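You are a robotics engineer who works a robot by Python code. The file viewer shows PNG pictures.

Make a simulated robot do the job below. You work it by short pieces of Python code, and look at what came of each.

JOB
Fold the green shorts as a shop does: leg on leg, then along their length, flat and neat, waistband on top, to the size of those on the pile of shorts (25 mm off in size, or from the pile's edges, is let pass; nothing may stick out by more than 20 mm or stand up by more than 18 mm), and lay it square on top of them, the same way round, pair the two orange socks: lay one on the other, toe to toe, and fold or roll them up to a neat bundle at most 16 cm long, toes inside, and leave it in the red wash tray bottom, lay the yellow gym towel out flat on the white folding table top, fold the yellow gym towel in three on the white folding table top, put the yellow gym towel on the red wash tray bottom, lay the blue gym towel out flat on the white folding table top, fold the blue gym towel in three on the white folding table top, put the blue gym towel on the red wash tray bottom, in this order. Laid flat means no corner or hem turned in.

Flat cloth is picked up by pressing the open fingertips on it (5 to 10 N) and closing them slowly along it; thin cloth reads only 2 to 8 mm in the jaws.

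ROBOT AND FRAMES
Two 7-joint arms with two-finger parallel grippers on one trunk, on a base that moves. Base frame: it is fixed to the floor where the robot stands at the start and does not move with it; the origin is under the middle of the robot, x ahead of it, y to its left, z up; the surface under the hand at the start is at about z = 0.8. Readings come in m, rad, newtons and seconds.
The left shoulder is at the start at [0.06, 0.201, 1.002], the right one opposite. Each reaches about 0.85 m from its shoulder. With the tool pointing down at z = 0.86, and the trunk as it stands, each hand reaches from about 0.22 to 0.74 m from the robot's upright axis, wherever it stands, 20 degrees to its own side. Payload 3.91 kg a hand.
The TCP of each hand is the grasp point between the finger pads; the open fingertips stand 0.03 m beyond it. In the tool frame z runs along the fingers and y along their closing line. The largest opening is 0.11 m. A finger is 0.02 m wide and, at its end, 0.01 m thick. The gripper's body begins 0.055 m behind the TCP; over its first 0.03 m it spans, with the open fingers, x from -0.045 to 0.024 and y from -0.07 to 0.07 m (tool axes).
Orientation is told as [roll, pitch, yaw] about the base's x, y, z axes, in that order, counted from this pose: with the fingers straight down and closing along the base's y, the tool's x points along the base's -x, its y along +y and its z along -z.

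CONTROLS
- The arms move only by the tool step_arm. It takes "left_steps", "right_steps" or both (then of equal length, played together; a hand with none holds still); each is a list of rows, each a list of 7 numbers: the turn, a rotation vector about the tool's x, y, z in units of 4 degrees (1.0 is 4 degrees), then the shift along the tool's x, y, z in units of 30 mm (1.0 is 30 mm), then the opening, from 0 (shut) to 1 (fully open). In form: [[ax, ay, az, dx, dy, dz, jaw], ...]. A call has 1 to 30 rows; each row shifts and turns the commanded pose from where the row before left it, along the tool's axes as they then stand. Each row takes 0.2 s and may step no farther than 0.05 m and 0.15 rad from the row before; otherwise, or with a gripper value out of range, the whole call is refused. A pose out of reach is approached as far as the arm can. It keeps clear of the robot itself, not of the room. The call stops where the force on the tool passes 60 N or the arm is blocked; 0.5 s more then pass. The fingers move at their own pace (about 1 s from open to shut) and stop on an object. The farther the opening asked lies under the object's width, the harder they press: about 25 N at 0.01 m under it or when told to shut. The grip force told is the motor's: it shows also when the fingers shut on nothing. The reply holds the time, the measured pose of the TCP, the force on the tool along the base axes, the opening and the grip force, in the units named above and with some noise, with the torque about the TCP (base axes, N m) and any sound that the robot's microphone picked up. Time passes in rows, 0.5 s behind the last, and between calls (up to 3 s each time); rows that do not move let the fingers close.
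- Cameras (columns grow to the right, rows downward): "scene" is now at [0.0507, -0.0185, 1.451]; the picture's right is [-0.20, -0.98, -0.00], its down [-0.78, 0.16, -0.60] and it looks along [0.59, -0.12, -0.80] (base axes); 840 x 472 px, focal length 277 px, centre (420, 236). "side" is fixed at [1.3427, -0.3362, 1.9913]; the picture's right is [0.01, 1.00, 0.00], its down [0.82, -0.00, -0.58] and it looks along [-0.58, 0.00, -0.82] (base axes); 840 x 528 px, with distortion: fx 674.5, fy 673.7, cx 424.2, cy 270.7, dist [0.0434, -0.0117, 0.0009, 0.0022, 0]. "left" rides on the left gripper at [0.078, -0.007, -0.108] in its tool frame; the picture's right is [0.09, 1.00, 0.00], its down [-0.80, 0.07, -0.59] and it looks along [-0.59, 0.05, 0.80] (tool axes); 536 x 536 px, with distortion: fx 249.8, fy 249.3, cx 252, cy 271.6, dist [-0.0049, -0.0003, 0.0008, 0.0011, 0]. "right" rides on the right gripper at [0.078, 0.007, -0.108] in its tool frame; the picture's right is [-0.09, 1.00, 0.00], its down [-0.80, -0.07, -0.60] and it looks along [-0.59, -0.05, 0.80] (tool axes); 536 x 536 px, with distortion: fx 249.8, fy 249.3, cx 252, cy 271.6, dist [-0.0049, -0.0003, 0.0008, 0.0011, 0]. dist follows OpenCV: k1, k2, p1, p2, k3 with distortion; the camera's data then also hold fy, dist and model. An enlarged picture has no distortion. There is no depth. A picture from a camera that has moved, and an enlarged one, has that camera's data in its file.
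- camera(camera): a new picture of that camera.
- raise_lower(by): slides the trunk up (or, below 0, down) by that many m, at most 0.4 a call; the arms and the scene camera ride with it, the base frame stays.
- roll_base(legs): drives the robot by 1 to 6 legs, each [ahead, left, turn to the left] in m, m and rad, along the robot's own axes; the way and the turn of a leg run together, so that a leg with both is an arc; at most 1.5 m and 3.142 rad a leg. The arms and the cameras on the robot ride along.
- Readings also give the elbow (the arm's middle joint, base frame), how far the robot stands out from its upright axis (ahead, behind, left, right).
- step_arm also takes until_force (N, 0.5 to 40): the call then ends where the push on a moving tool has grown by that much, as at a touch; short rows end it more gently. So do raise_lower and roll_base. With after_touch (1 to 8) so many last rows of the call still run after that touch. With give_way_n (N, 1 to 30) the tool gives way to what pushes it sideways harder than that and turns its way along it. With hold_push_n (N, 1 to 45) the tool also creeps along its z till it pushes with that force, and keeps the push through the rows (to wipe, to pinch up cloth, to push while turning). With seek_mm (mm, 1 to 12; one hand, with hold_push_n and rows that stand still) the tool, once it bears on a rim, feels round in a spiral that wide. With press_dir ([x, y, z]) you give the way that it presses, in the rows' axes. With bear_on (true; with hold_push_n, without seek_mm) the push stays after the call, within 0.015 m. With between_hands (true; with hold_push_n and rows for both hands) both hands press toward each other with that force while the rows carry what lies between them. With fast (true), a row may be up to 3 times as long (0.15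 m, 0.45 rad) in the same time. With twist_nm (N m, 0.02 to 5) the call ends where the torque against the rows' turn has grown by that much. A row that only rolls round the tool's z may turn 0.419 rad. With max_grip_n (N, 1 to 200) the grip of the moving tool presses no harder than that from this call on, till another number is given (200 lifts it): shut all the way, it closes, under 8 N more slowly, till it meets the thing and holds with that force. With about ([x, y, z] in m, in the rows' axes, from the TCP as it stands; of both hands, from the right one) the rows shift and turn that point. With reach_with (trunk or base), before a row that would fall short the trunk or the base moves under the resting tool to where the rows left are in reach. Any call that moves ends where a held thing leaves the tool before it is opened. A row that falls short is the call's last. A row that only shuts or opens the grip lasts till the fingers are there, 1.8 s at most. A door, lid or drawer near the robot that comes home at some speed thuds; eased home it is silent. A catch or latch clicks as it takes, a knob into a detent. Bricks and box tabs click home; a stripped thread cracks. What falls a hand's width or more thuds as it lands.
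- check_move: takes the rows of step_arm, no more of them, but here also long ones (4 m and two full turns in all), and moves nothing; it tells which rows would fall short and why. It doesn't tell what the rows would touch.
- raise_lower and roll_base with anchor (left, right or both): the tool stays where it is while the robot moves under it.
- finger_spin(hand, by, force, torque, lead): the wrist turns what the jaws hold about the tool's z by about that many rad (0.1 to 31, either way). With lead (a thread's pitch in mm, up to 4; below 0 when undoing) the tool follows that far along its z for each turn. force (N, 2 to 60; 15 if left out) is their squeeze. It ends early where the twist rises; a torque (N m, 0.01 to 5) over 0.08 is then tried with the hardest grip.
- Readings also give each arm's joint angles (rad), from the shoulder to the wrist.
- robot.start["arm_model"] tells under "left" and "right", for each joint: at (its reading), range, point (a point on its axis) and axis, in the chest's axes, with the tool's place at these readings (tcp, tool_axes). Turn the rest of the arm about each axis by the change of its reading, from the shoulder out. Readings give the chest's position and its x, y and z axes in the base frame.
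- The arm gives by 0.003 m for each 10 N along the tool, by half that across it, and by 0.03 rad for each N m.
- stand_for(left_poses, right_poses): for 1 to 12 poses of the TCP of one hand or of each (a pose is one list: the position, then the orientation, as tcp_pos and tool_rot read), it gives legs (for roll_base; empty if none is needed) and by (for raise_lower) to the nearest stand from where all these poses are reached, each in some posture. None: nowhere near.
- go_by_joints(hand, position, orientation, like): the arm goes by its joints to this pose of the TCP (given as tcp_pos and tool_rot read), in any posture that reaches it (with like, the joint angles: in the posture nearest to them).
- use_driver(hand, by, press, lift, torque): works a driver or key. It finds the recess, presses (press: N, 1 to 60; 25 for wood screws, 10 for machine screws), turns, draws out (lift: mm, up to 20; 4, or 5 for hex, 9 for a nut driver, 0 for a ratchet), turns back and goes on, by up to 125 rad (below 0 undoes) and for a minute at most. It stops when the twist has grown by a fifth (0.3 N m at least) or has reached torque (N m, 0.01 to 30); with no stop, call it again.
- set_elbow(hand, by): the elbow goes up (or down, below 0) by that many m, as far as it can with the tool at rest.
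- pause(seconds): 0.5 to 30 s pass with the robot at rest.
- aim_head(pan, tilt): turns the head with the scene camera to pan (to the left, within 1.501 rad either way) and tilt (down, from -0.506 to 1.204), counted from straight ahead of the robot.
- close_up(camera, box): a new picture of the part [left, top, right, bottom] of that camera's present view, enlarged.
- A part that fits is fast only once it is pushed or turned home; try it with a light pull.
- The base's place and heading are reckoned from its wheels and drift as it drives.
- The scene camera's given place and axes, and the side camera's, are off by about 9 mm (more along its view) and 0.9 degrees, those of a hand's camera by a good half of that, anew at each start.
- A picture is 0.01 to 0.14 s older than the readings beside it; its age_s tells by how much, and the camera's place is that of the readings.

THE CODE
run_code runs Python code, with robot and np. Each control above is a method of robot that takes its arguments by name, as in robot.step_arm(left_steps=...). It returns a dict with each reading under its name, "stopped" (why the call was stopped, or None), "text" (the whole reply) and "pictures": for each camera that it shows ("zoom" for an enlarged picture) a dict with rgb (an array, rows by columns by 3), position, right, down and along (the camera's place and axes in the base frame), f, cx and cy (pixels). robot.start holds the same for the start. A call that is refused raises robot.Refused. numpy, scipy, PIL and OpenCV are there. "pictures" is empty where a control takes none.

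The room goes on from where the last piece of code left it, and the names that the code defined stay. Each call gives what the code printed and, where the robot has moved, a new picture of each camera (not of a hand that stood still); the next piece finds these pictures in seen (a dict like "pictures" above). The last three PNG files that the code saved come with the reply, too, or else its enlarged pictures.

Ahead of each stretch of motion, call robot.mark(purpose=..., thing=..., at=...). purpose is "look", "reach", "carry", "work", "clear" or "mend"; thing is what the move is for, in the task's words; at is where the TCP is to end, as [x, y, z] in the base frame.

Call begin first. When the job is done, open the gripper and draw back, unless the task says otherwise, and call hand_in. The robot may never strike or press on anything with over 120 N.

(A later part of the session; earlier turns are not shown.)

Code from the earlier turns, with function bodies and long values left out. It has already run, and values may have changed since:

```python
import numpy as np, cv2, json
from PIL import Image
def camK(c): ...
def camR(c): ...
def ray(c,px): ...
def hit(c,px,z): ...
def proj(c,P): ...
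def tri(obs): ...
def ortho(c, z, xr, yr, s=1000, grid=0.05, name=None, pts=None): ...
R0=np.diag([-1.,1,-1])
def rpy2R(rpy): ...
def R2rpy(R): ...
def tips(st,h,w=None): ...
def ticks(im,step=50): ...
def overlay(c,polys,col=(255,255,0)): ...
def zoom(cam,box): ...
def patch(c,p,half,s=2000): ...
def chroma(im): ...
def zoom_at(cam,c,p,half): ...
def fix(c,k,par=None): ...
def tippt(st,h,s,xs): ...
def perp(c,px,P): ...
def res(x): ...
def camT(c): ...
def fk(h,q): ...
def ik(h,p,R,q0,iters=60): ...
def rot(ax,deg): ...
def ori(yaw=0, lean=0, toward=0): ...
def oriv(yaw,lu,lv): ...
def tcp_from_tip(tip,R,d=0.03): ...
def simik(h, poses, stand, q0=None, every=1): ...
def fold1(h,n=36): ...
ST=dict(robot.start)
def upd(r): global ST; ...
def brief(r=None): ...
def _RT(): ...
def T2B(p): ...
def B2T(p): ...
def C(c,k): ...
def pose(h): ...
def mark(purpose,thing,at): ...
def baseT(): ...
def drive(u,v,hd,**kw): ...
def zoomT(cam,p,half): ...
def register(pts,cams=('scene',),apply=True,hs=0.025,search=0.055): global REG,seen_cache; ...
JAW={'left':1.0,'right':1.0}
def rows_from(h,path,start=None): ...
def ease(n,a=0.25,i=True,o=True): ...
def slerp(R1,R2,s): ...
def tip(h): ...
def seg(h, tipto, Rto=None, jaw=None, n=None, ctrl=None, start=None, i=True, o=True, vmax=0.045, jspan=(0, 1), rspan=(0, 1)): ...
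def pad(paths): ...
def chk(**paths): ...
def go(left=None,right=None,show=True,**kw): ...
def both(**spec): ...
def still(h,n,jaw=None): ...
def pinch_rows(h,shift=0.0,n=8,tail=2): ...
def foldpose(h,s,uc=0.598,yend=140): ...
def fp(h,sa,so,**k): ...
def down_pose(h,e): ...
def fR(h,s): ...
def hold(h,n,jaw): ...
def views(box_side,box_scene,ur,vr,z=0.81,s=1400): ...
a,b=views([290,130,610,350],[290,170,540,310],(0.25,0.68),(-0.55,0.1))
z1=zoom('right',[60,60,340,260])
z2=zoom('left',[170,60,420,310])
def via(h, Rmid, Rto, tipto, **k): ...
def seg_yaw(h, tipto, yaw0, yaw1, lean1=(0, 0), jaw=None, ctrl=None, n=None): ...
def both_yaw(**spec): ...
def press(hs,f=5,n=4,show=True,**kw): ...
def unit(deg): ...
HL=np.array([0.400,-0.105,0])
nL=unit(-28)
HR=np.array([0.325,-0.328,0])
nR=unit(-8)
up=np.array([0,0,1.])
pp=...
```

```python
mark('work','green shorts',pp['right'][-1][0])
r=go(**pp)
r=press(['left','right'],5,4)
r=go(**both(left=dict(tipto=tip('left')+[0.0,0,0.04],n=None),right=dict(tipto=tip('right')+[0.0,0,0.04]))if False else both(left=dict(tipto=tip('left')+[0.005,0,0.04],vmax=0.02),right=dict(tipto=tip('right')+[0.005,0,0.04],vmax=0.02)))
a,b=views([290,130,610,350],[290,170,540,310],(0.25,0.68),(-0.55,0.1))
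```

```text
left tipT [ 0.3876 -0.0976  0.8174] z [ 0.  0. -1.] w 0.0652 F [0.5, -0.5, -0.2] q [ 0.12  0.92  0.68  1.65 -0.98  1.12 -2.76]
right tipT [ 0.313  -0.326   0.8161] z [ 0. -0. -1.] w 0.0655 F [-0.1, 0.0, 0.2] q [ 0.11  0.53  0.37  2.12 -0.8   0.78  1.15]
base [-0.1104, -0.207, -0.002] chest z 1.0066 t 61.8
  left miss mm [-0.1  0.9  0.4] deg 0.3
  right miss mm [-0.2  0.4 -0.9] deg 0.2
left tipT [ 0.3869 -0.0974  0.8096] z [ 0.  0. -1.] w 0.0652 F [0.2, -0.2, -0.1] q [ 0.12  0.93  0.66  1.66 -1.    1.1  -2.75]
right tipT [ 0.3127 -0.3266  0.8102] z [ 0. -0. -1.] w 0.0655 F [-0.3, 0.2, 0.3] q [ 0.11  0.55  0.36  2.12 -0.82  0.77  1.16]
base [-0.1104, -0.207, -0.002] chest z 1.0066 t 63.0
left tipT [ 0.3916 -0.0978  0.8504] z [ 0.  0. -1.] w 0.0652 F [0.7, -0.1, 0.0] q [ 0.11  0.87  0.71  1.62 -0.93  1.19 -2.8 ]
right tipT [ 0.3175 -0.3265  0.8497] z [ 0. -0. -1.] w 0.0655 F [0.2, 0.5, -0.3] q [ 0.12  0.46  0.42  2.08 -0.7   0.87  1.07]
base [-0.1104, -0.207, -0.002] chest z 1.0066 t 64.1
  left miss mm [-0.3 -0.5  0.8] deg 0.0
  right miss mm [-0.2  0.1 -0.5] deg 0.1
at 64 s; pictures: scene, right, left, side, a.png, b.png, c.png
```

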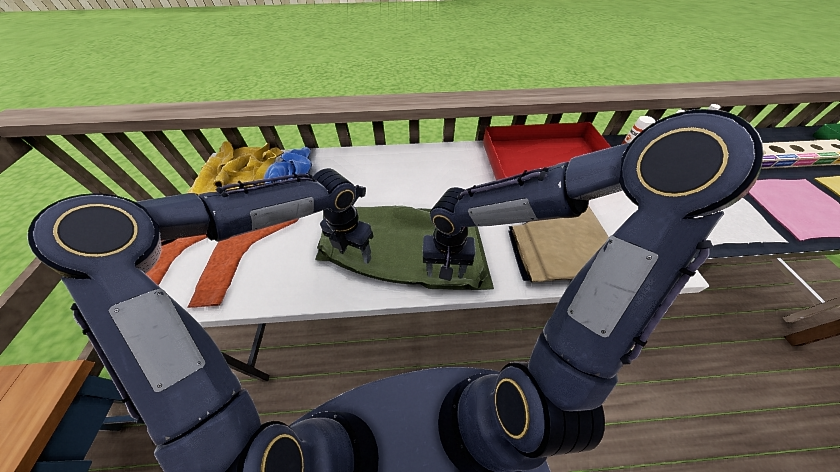

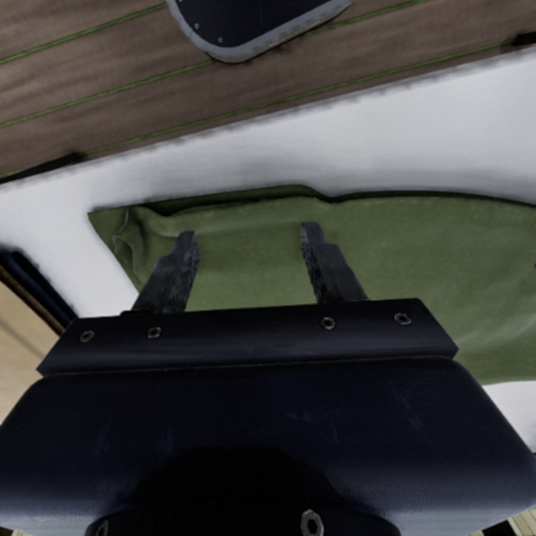

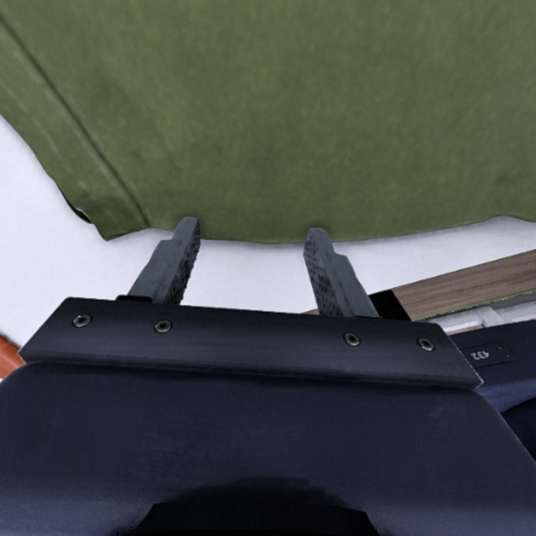

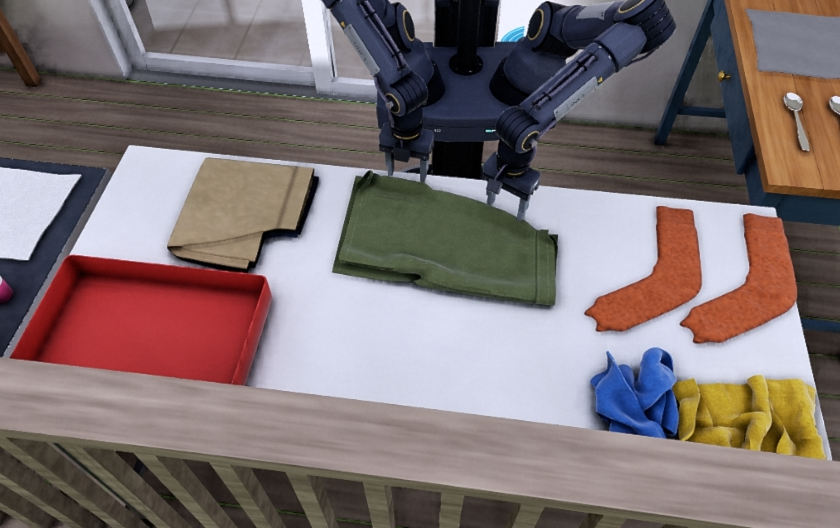

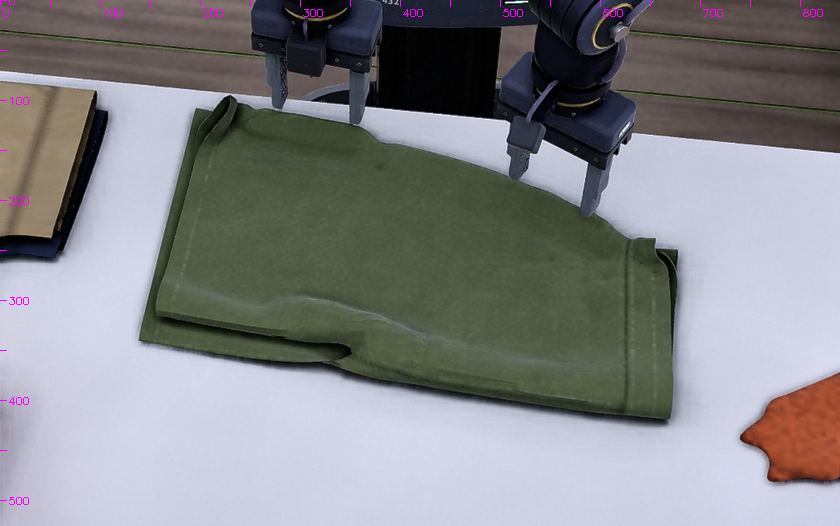

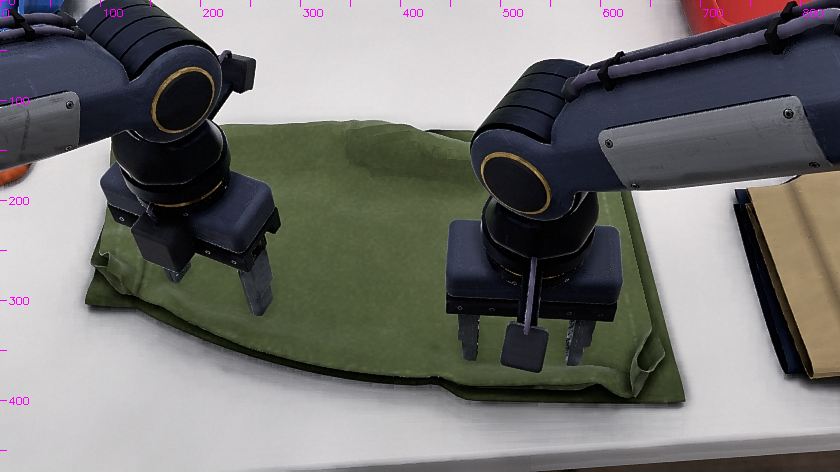

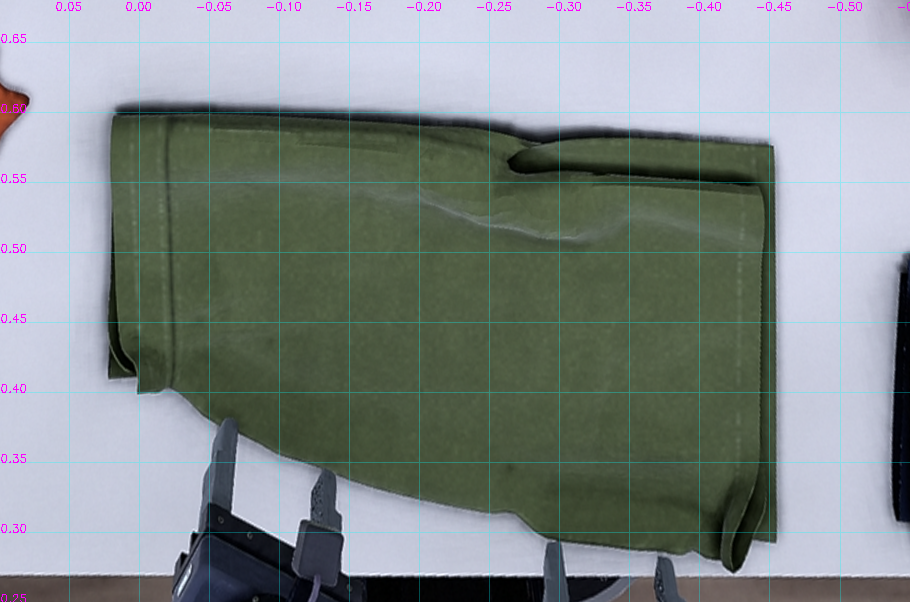

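```python
def chain(h,*specs):
    out=[]
    for s in specs: out+=seg(h,start=out[-1] if out else None,**s)
    return out
pp={'left':chain('left',dict(tipto=[0.455,-0.035,0.818],jaw=0.08,ctrl=[[0.45,-0.045,0.86]],n=8,jspan=(0,0.7)),dict(tipto=[0.424,0.010,0.810],n=7)),
    'right':chain('right',dict(tipto=[0.335,-0.388,0.818],jaw=0.08,ctrl=[[0.335,-0.38,0.86]],n=8,jspan=(0,0.7)),dict(tipto=[0.305,-0.443,0.810],n=7))}
chk(**pp)
mark('work','green shorts',pp['right'][-1][0])
r=go(**pp)
r=press(['left','right'],5,4)
r=go(**both(left=dict(tipto=tip('left')+[0.03,-0.01,0.06],vmax=0.025,ctrl=[tip('left')+[0,0,0.04]]),right=dict(tipto=tip('right')+[0.01,0.03,0.06],vmax=0.025,ctrl=[tip('right')+[0,0,0.04]])))
a,b=views([290,130,610,350],[290,170,540,310],(0.25,0.68),(-0.55,0.1))
```

```text
15 rows: every row is in reach
left tipT [0.4245 0.01   0.8099] z [ 0. -0. -1.] w 0.0083 F [0.7, -0.9, 0.8] q [ 0.4   0.96  0.81  1.52 -1.08  1.22 -3.01]
right tipT [ 0.3049 -0.4432  0.8103] z [ 0.   -0.01 -1.  ] w 0.0086 F [0.4, 0.7, 0.3] q [ 0.42  0.37  0.3   2.2  -0.77  0.69  0.76]
base [-0.1104, -0.207, -0.002] chest z 1.0071 t 67.4
  left miss mm [ 0.5  0.1 -0.1] deg 0.2
  right miss mm [-0.1 -0.1  0.3] deg 0.3
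left tipT [0.4246 0.0099 0.8072] z [ 0. -0. -1.] w 0.0083 F [0.5, -1.0, 3.5] q [ 0.4   0.97  0.81  1.52 -1.09  1.22 -3.01]
right tipT [ 0.3052 -0.4434  0.8051] z [ 0.   -0.01 -1.  ] w 0.0086 F [0.2, 0.7, 2.3] q [ 0.41  0.38  0.29  2.2  -0.79  0.68  0.77]
base [-0.1104, -0.207, -0.002] chest z 1.0071 t 68.6
left tipT [ 0.4548 -0.      0.8663] z [ 0. -0. -1.] w 0.0083 F [0.3, -0.2, 0.1] q [ 0.41  1.06  1.08  1.35 -1.2   1.51 -3.01]
right tipT [ 0.3154 -0.4132  0.8654] z [ 0.   -0.01 -1.  ] w 0.0086 F [-0.1, 0.5, 0.0] q [ 0.35  0.28  0.39  2.12 -0.62  0.88  0.74]
base [-0.1104, -0.207, -0.002] chest z 1.0066 t 69.9
  left miss mm [ 0.2  0.1 -0.9] deg 0.1
  right miss mm [0.2 0.3 0.3] deg 0.0
at 70 s; pictures: scene, right, left, side, a.png, b.png, c.png
```

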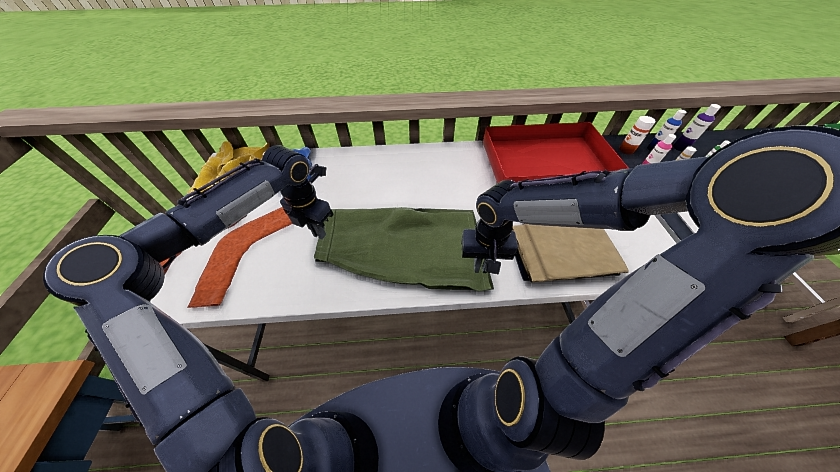

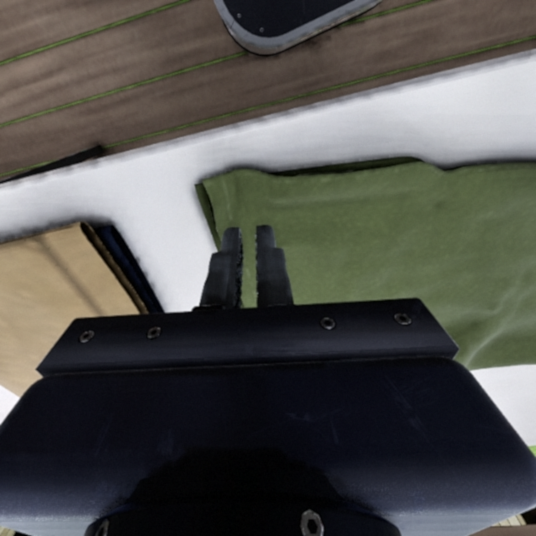

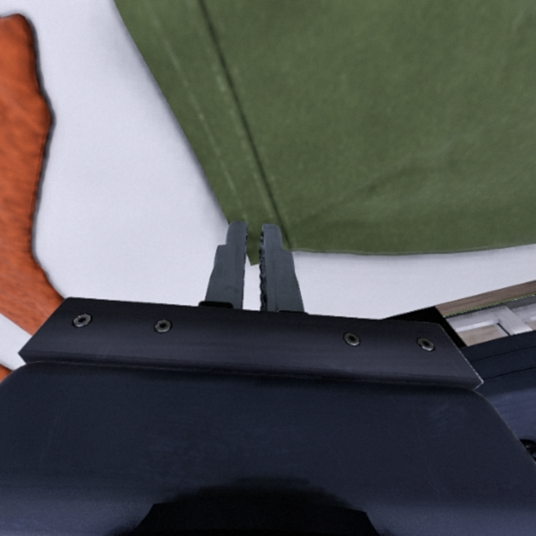

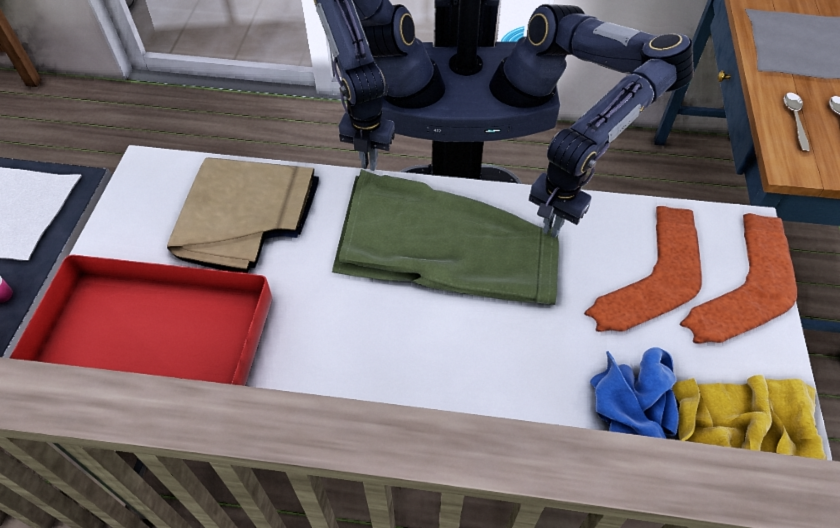

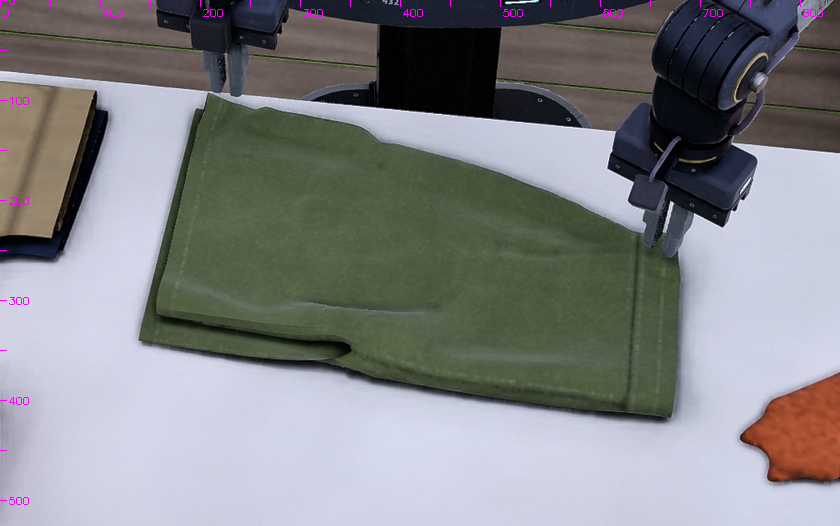

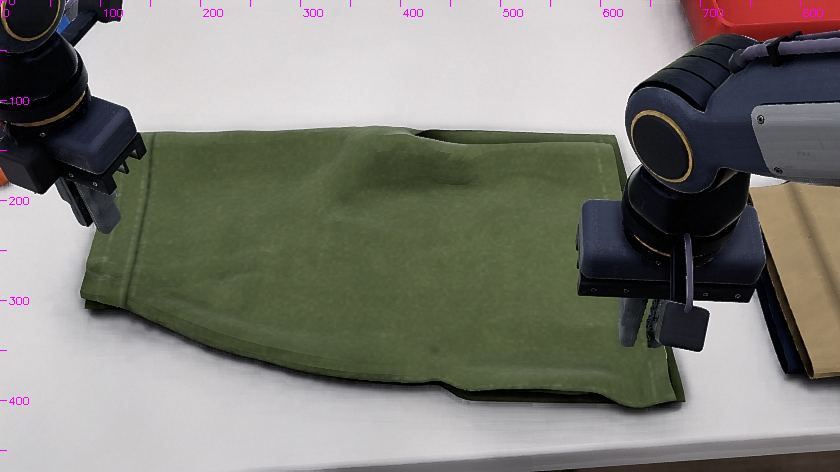

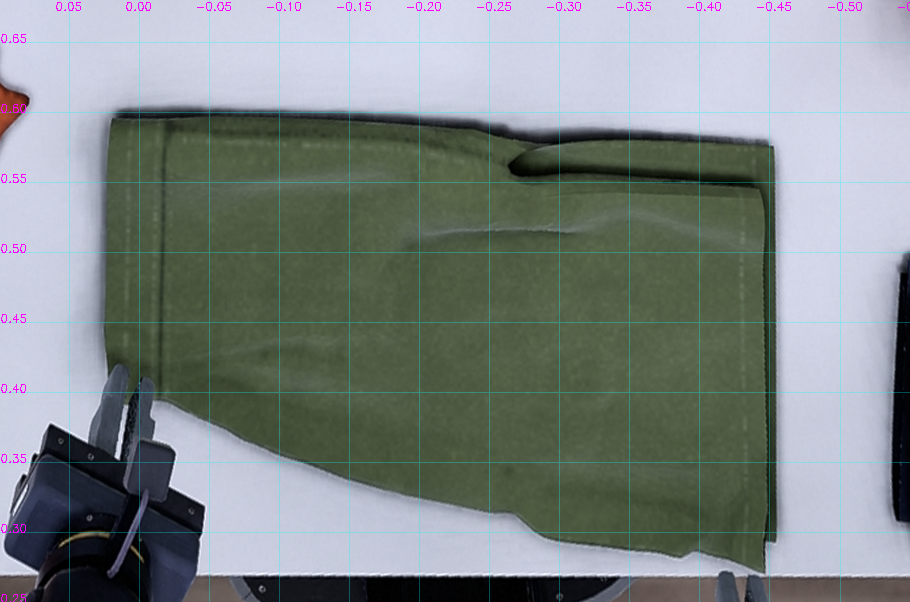

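```python
def segdist(p1,q1,p2,q2):
    s=np.linspace(0,1,12)[:,None];A=p1+(q1-p1)*s;B=p2+(q2-p2)*s
    return np.linalg.norm(A[:,None]-B[None],axis=2).min()
def sim2(seq,q0=None,every=1,quiet=False):
    # seq: list of (stand,(pL,RL),(pR,RR))
    q={h:np.array(ST[h+'_joint angles']) for h in('left','right')} if q0 is None else dict(q0)
    for i,(stand,L,Rr) in enumerate(seq):
        Rc=rot([0,0,1],stand[2]);o=np.array([stand[0],stand[1],stand[3]]);E={};P={}
        for h,x in(('left',L),('right',Rr)):
            q[h],E[h],pts=ik(h,Rc.T@(x[0]-o),Rc.T@x[1],q[h]);P[h]=[pts[1],pts[3],pts[5],Rc.T@(x[0]-o)]
        d=min(segdist(P['left'][a],P['left'][a+1],P['right'][c],P['right'][c+1]) for a in range(3) for c in range(3))
        if i%every==0 or max(E.values())>1e-3 or i==len(seq)-1: print(i,'L',np.round(q['left'],2),'R',np.round(q['right'],2),'err %.3f %.3f clear %.2f'%(E['left'],E['right'],d))
    return q
SEP=0.22
def pair(c,phi,lean=0):
    # c: midpoint of the fingertips; phi: turn of the pair (0: left hand far); lean: fingers lean toward the waistband side at the end (+v)
    Rz=rot([0,0,1],phi);out=[]
    for s,y in((1,-180),(-1,0)):
        R=Rz@ori(y,lean,-90);out.append((tcp_from_tip(np.array(c)+Rz@np.array([s*SEP/2,0,0]),R),R))
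    return out
for st in[(-0.02,-0.225,7.7),(-0.03,-0.12,-10),(-0.05,-0.05,-20)]:
    print(st)
    q=sim2([((*st,1.006),*pair([0.445,-0.248,z],0)) for z in(0.86,0.81,0.95)])
print('turn')
st=(-0.03,-0.12,-10,1.146)
q=sim2([(st,*pair([0.42,-0.22,1.11],ph)) for ph in np.linspace(0,150,16)],q0=q,every=3)
for st in[(-0.03,-0.85,8,1.146),(-0.05,-0.92,20,1.146),(-0.05,-1.0,30,1.146)]:
    print(st)
    sim2([(st,*pair([0.435,-0.53-0.27*s,1.07-0.24*s],180,45)) for s in np.linspace(0,1,9)],q0=q,every=4)
```

```text
(-0.02, -0.225, 7.7)
0 L [-0.25  1.37  0.94  0.81 -1.18  1.57 -2.35] R [-0.06  0.52  0.52  2.08 -0.71  0.93  1.2 ] err 0.000 0.000 clear 0.16
1 L [-0.22  1.42  0.9   0.85 -1.2   1.48 -2.33] R [-0.08  0.64  0.43  2.12 -0.84  0.8   1.3 ] err 0.000 0.000 clear 0.16
2 L [-0.36  1.27  0.92  0.63 -1.1   1.73 -2.43] R [-0.04  0.36  0.64  1.95 -0.52  1.19  1.07] err 0.000 0.000 clear 0.14
(-0.03, -0.12, -10)
0 L [-0.11  1.3   0.92  0.85 -1.16  1.56 -2.16] R [-0.03  0.61  0.56  1.96 -0.75  0.99  0.88] err 0.000 0.000 clear 0.18
1 L [-0.08  1.35  0.87  0.89 -1.18  1.46 -2.14] R [-0.04  0.71  0.48  2.   -0.86  0.87  0.96] err 0.000 0.000 clear 0.19
2 L [-0.22  1.2   0.89  0.68 -1.08  1.72 -2.24] R [-0.02  0.46  0.66  1.84 -0.58  1.23  0.77] err 0.000 0.000 clear 0.17
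(-0.05, -0.05, -20)
0 L [-0.08  1.32  0.9   0.69 -1.17  1.59 -2.15] R [-0.01  0.71  0.57  1.79 -0.78  1.08  0.65] err 0.000 0.000 clear 0.18
1 L [-0.05  1.37  0.86  0.74 -1.17  1.49 -2.13] R [-0.01  0.81  0.51  1.82 -0.87  0.96  0.71] err 0.000 0.000 clear 0.19
2 L [-0.21  1.24  0.86  0.47 -1.1   1.76 -2.26] R [-0.03  0.58  0.65  1.67 -0.65  1.3   0.56] err 0.000 0.000 clear 0.17
turn
0 L [-0.13  1.07  0.9   0.9  -1.01  1.69 -2.16] R [-0.1   0.42  0.69  1.85 -0.53  1.27  0.84] err 0.000 0.000 clear 0.18
3 L [-0.03  0.89  0.77  1.14 -0.84  1.57 -1.67] R [ 0.11  0.38  0.75  1.85 -0.56  1.29  0.17] err 0.000 0.000 clear 0.22
6 L [ 0.01  0.69  0.66  1.4  -0.7   1.44 -1.16] R [ 0.23  0.46  0.79  1.73 -0.64  1.34 -0.45] err 0.000 0.000 clear 0.22
9 L [-0.03  0.51  0.57  1.62 -0.58  1.33 -0.62] R [ 0.22  0.61  0.81  1.52 -0.74  1.44 -1.01] err 0.000 0.000 clear 0.22
12 L [-0.16  0.42  0.49  1.77 -0.5   1.26 -0.02] R [ 0.12  0.78  0.8   1.28 -0.82  1.53 -1.55] err 0.000 0.000 clear 0.22
15 L [-0.36  0.43  0.42  1.8  -0.45  1.24  0.63] R [-0.02  0.92  0.78  1.06 -0.87  1.6  -2.07] err 0.000 0.000 clear 0.19
(-0.03, -0.85, 8, 1.146)
0 L [-0.32  0.46  0.08  2.04 -1.11  1.41  0.9 ] R [-0.19  1.39  1.04  0.76 -0.8   0.98 -2.29] err 0.000 0.000 clear 0.18
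4 L [-0.55  0.96  0.09  1.91 -1.02  1.34  1.3 ] R [ 0.28  1.41  1.06  1.23 -0.94  0.79 -2.35] err 0.000 0.000 clear 0.19
8 L [-0.74  1.45  0.1   1.47 -0.9   1.35  1.4 ] R [ 0.67  1.59  1.13  1.32 -1.09  0.83 -2.62] err 0.000 0.000 clear 0.17
(-0.05, -0.92, 20, 1.146)
0 L [-0.32  0.6   0.07  1.82 -1.22  1.34  0.7 ] R [-0.12  1.38  1.01  0.62 -0.8   0.99 -2.27] err 0.000 0.000 clear 0.19
4 L [-0.55  1.    0.08  1.79 -1.15  1.31  1.11] R [ 0.36  1.36  1.02  1.2  -0.93  0.72 -2.28] err 0.000 0.000 clear 0.20
8 L [-0.75  1.46  0.1   1.45 -1.03  1.32  1.27] R [ 0.77  1.52  1.09  1.35 -1.08  0.71 -2.51] err 0.000 0.000 clear 0.19
(-0.05, -1.0, 30, 1.146)
0 L [-0.3   0.7   0.08  1.63 -1.29  1.25  0.5 ] R [-0.14  1.41  0.98  0.41 -0.8   1.01 -2.26] err 0.000 0.000 clear 0.18
4 L [-0.51  1.02  0.07  1.71 -1.28  1.25  0.95] R [ 0.38  1.32  0.97  1.17 -0.93  0.65 -2.18] err 0.000 0.000 clear 0.21
8 L [-0.72  1.45  0.1   1.48 -1.18  1.27  1.19] R [ 0.8   1.45  1.01  1.39 -1.07  0.57 -2.37] err 0.000 0.000 clear 0.20
at 70 s; pictures: none, as the robot has not moved
```

```python
VF=-0.246
mark('reach','green shorts',[0.555,VF,0.835])
u,v,hd=baseT()
r=drive(-0.02,v,hd);print(r['stopped'],baseT())
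RLf=ori(-180);RRn=ori(0)
pp=both(left=dict(tipto=[0.555,VF,0.83],Rto=RLf,jaw=0.5,ctrl=[[0.555,VF+0.01,0.90]]),right=dict(tipto=[0.333,VF,0.83],Rto=RRn,jaw=0.5,ctrl=[[0.335,VF-0.01,0.89]]))
chk(**pp)
r=go(**pp)
a,b=views([290,130,610,350],[290,170,540,340],(0.25,0.68),(-0.55,0.1))
```

```text
None (np.float64(-0.020896540268920086), np.float64(-0.23000123933017705), np.float64(7.867295779513082))
12 rows: every row is in reach
left tipT [ 0.5543 -0.2468  0.8307] z [-0.  0. -1.] w 0.0547 F [0.3, -0.2, 0.0] q [-0.22  1.4   0.94  0.86 -1.21  1.52 -2.33]
right tipT [ 0.3326 -0.2474  0.8303] z [-0. -0. -1.] w 0.0547 F [0.4, 0.1, 0.1] q [-0.11  0.59  0.43  2.12 -0.78  0.82  1.28]
base [-0.0533, -0.22, 0.001] chest z 1.0076 t 74.7
  left miss mm [-0.6 -0.8  0.7] deg 0.3
  right miss mm [-0.4 -1.3  0.3] deg 0.2
at 75 s; pictures: scene, right, left, side, a.png, b.png, c.png
```

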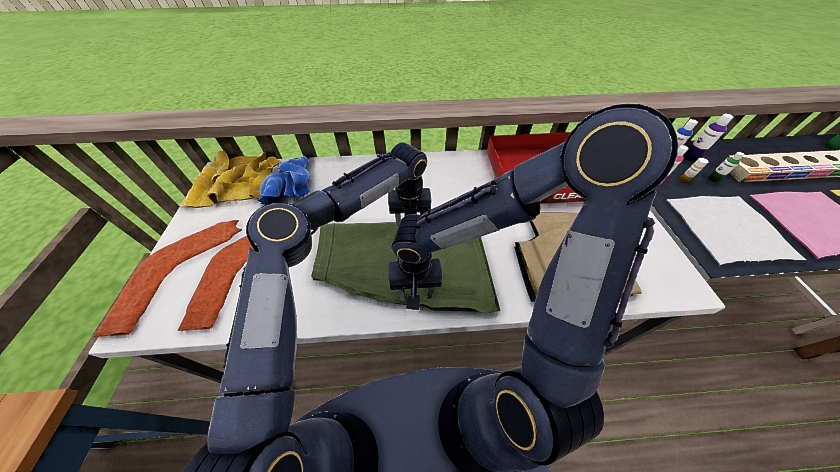

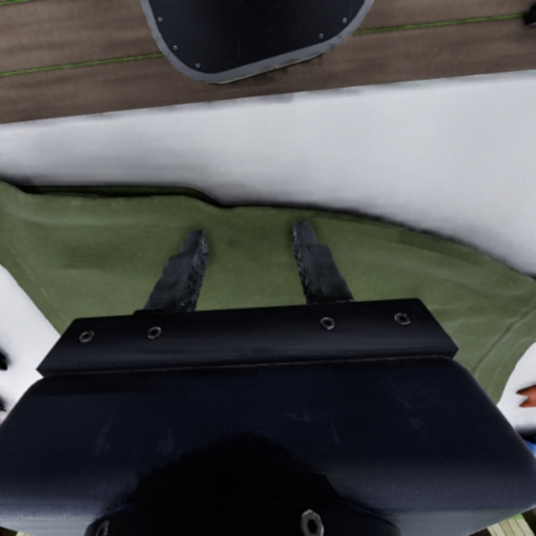

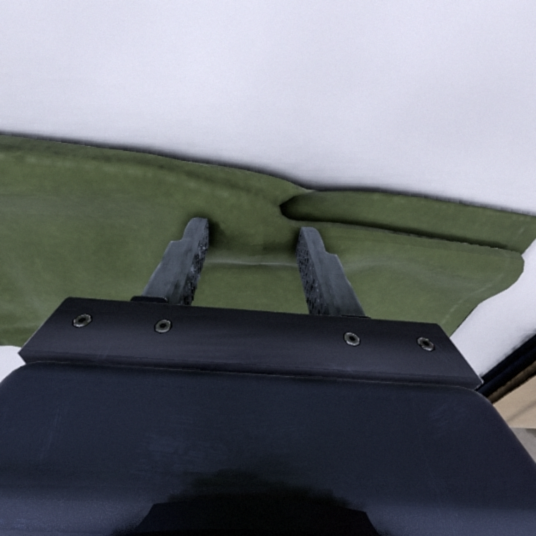

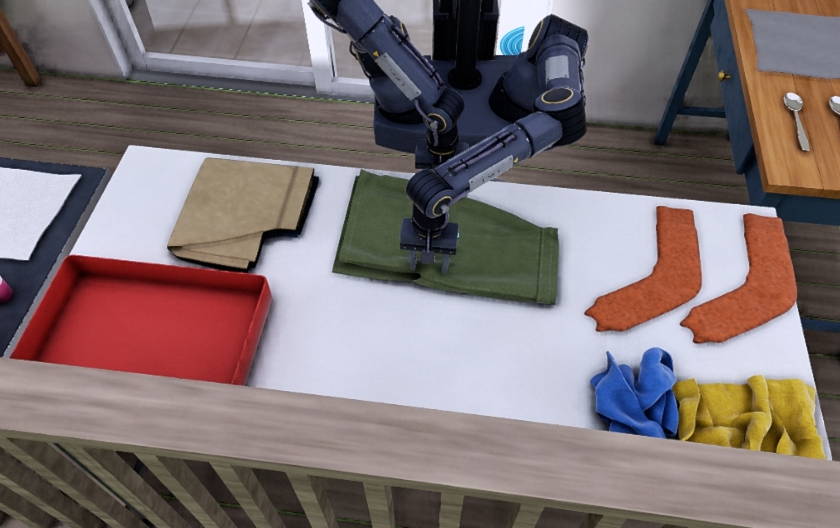

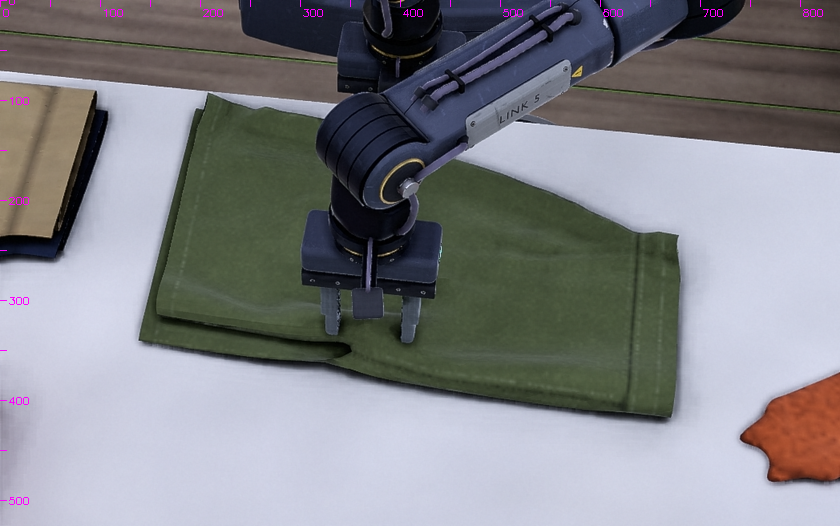

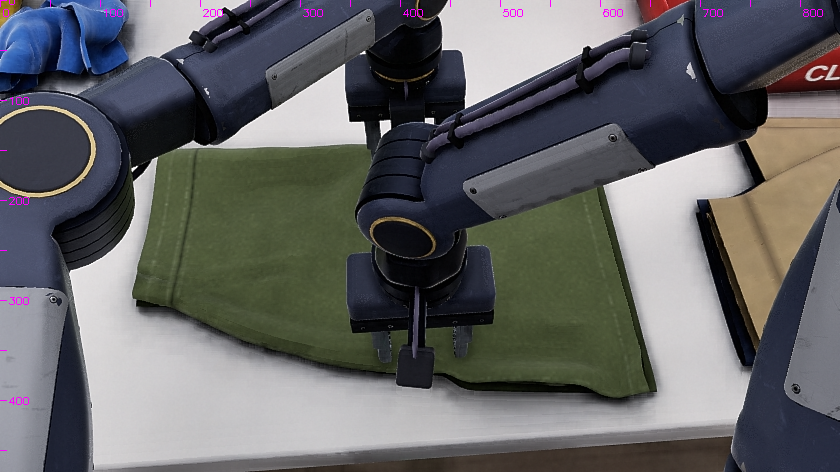

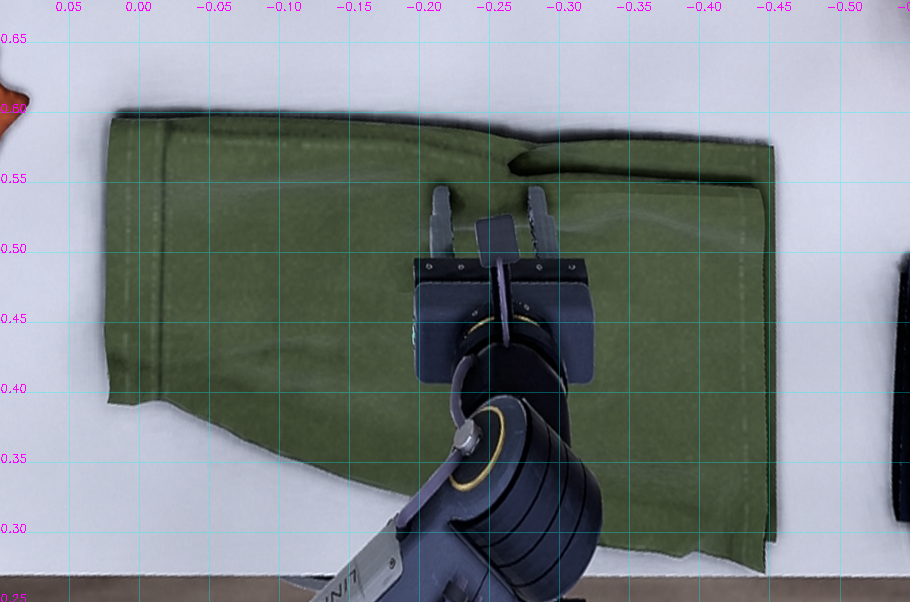

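```python
print(hit(C(seen['right'],'right'),[(200,197),(250,206),(310,210)],0.81))
r=go(**both(left=dict(tipto=[0.555,VF,0.809],Rto=RLf,n=4),right=dict(tipto=[0.335,VF,0.808],Rto=RRn,n=4)),show=False)
r=press(['left','right'],9,5)
r=upd(robot.step_arm(left_steps=pinch_rows('left',0,10,3),right_steps=pinch_rows('right',0,10,3),hold_push_n=9))
JAW['left']=JAW['right']=0.0
brief(r);print(ST['left_gripper_force'],ST['right_gripper_force'])
def handzoom(box=[140,120,380,320],name='a.png'):
    Image.fromarray(np.hstack([zoom('right',box)['rgb'],zoom('left',box)['rgb']])).save(name)
handzoom()
Image.fromarray(zoom('side',[320,160,570,320])['rgb']).save('b.png')
```

```text
[[ 0.3093 -0.2793  0.81  ]
 [ 0.3184 -0.2468  0.81  ]
 [ 0.3247 -0.2061  0.81  ]]
Traceback (most recent call last):
  File "code37", line 3, in <module>
    r=go(**both(left=dict(tipto=[0.555,VF,0.809],Rto=RLf,n=4),right=dict(tipto=[0.335,VF,0.808],Rto=RRn,n=4)),show=False)
           ~~~~^^^^^^^^^^^^^^^^^^^^^^^^^^^^^^^^^^^^^^^^^^^^^^^^^^^^^^^^^^^^^^^^^^^^^^^^^^^^^^^^^^^^^^^^^^^^^^
  File "code13", line 63, in both
    return {h:seg(h,n=n,**s) for h,s in spec.items()}
              ~~~^^^^^^^^^^^
TypeError: seg() got multiple values for keyword argument 'n'
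at 75 s; pictures: none, as the robot has not moved
```

```python
def both(**spec):
    n=max(len(seg(h,**s)) for h,s in spec.items())
    return {h:seg(h,**{**s,'n':n}) for h,s in spec.items()}
r=go(**both(left=dict(tipto=[0.555,VF,0.809],Rto=RLf,n=4),right=dict(tipto=[0.335,VF,0.808],Rto=RRn,n=4)),show=False)
r=press(['left','right'],9,5)
r=upd(robot.step_arm(left_steps=pinch_rows('left',0,10,3),right_steps=pinch_rows('right',0,10,3),hold_push_n=9))
JAW['left']=JAW['right']=0.0
brief(r);print(ST['left_gripper_force'],ST['right_gripper_force'])
def handzoom(box=[140,120,380,320],name='a.png'):
    Image.fromarray(np.hstack([zoom('right',box)['rgb'],zoom('left',box)['rgb']])).save(name)
handzoom()
Image.fromarray(zoom('side',[320,160,570,320])['rgb']).save('b.png')
```

```text
left tipT [ 0.5553 -0.246   0.8044] z [ 0.01 -0.   -1.  ] w 0.0547 F [0.2, 0.7, 10.3] q [-0.2   1.43  0.91  0.88 -1.23  1.46 -2.31]
right tipT [ 0.3352 -0.2459  0.8041] z [ 0.  0. -1.] w 0.0547 F [0.6, -1.3, 9.2] q [-0.11  0.67  0.4   2.12 -0.87  0.76  1.33]
base [-0.0533, -0.22, 0.001] chest z 1.0068 t 77.0
left tipT [ 0.5553 -0.2471  0.8045] z [ 0. -0. -1.] w 0.0115 F [0.1, -1.9, 9.1] q [-0.2   1.44  0.91  0.87 -1.22  1.46 -2.31]
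right tipT [ 0.3354 -0.2444  0.8043] z [ 0.  0. -1.] w 0.0112 F [0.3, 1.0, 8.4] q [-0.11  0.66  0.39  2.12 -0.87  0.76  1.33]
base [-0.0533, -0.22, 0.001] chest z 1.0067 t 81.9
21.6 22.4
at 82 s; pictures: scene, right, left, side, a.png, b.png
```

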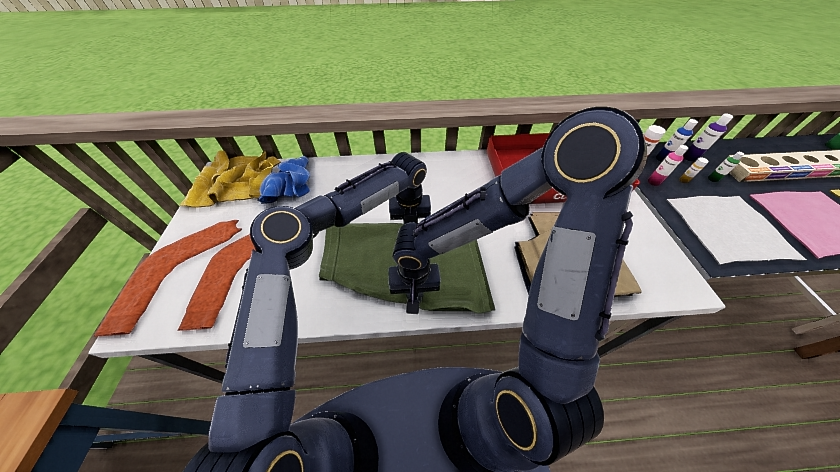

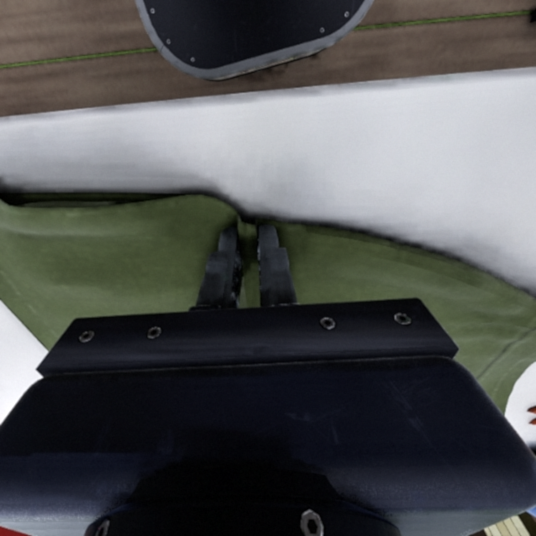

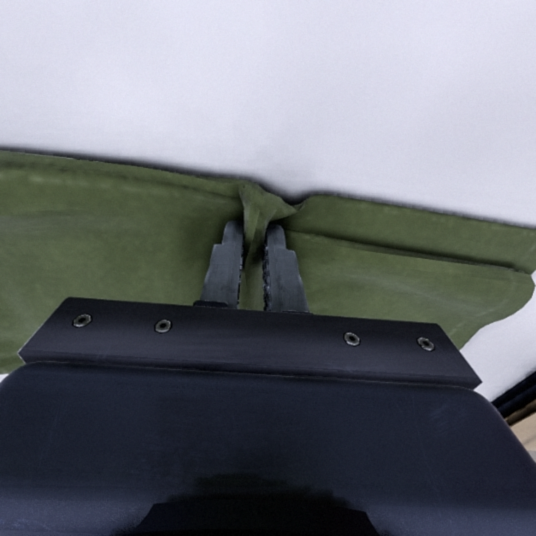

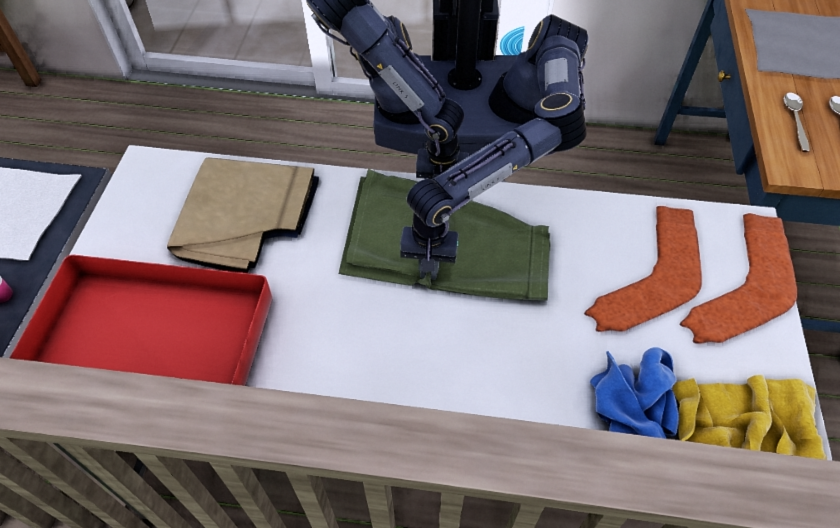

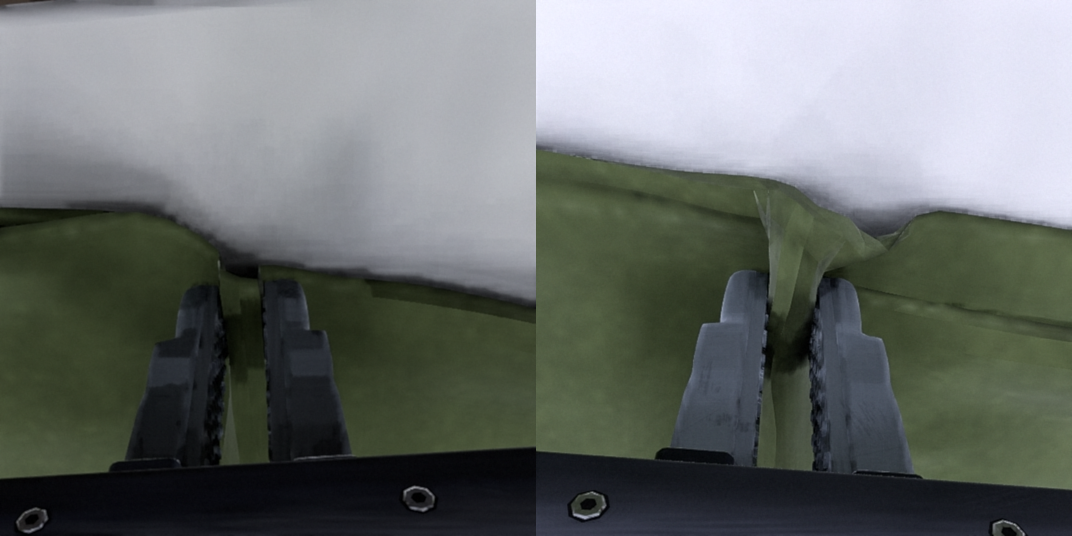

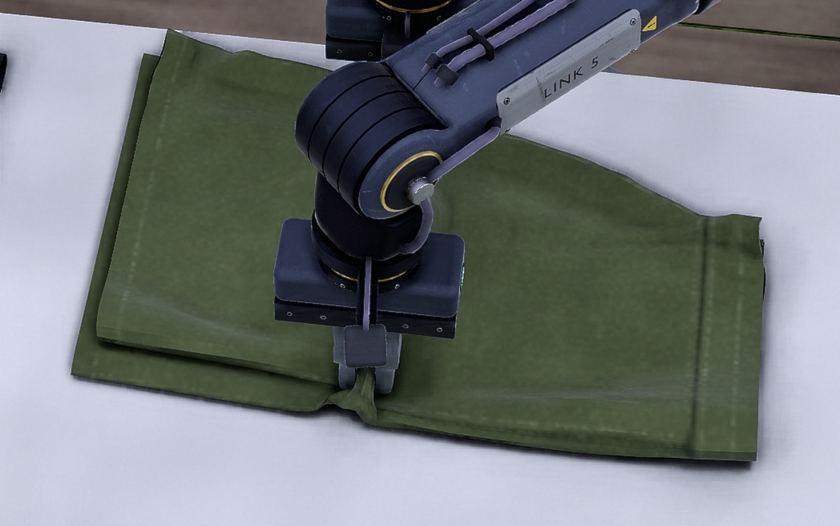

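```python
mark('carry','green shorts',[0.55,VF,1.13])
r=upd(robot.raise_lower(by=0.135));brief(r)
handzoom([60,0,460,330])
Image.fromarray(zoom('side',[320,120,570,320])['rgb']).save('b.png')
```

```text
left tipT [ 0.5552 -0.2455  0.9347] z [ 0. -0. -1.] w 0.0115 F [0.7, 0.0, -0.5] q [-0.2   1.44  0.91  0.88 -1.22  1.46 -2.31]
right tipT [ 0.3354 -0.2456  0.9352] z [ 0.  0. -1.] w 0.0112 F [0.3, 0.0, -0.7] q [-0.11  0.67  0.39  2.13 -0.88  0.75  1.34]
base [-0.0533, -0.22, 0.001] chest z 1.1417 t 84.1
at 84 s; pictures: scene, right, left, side, a.png, b.png
```

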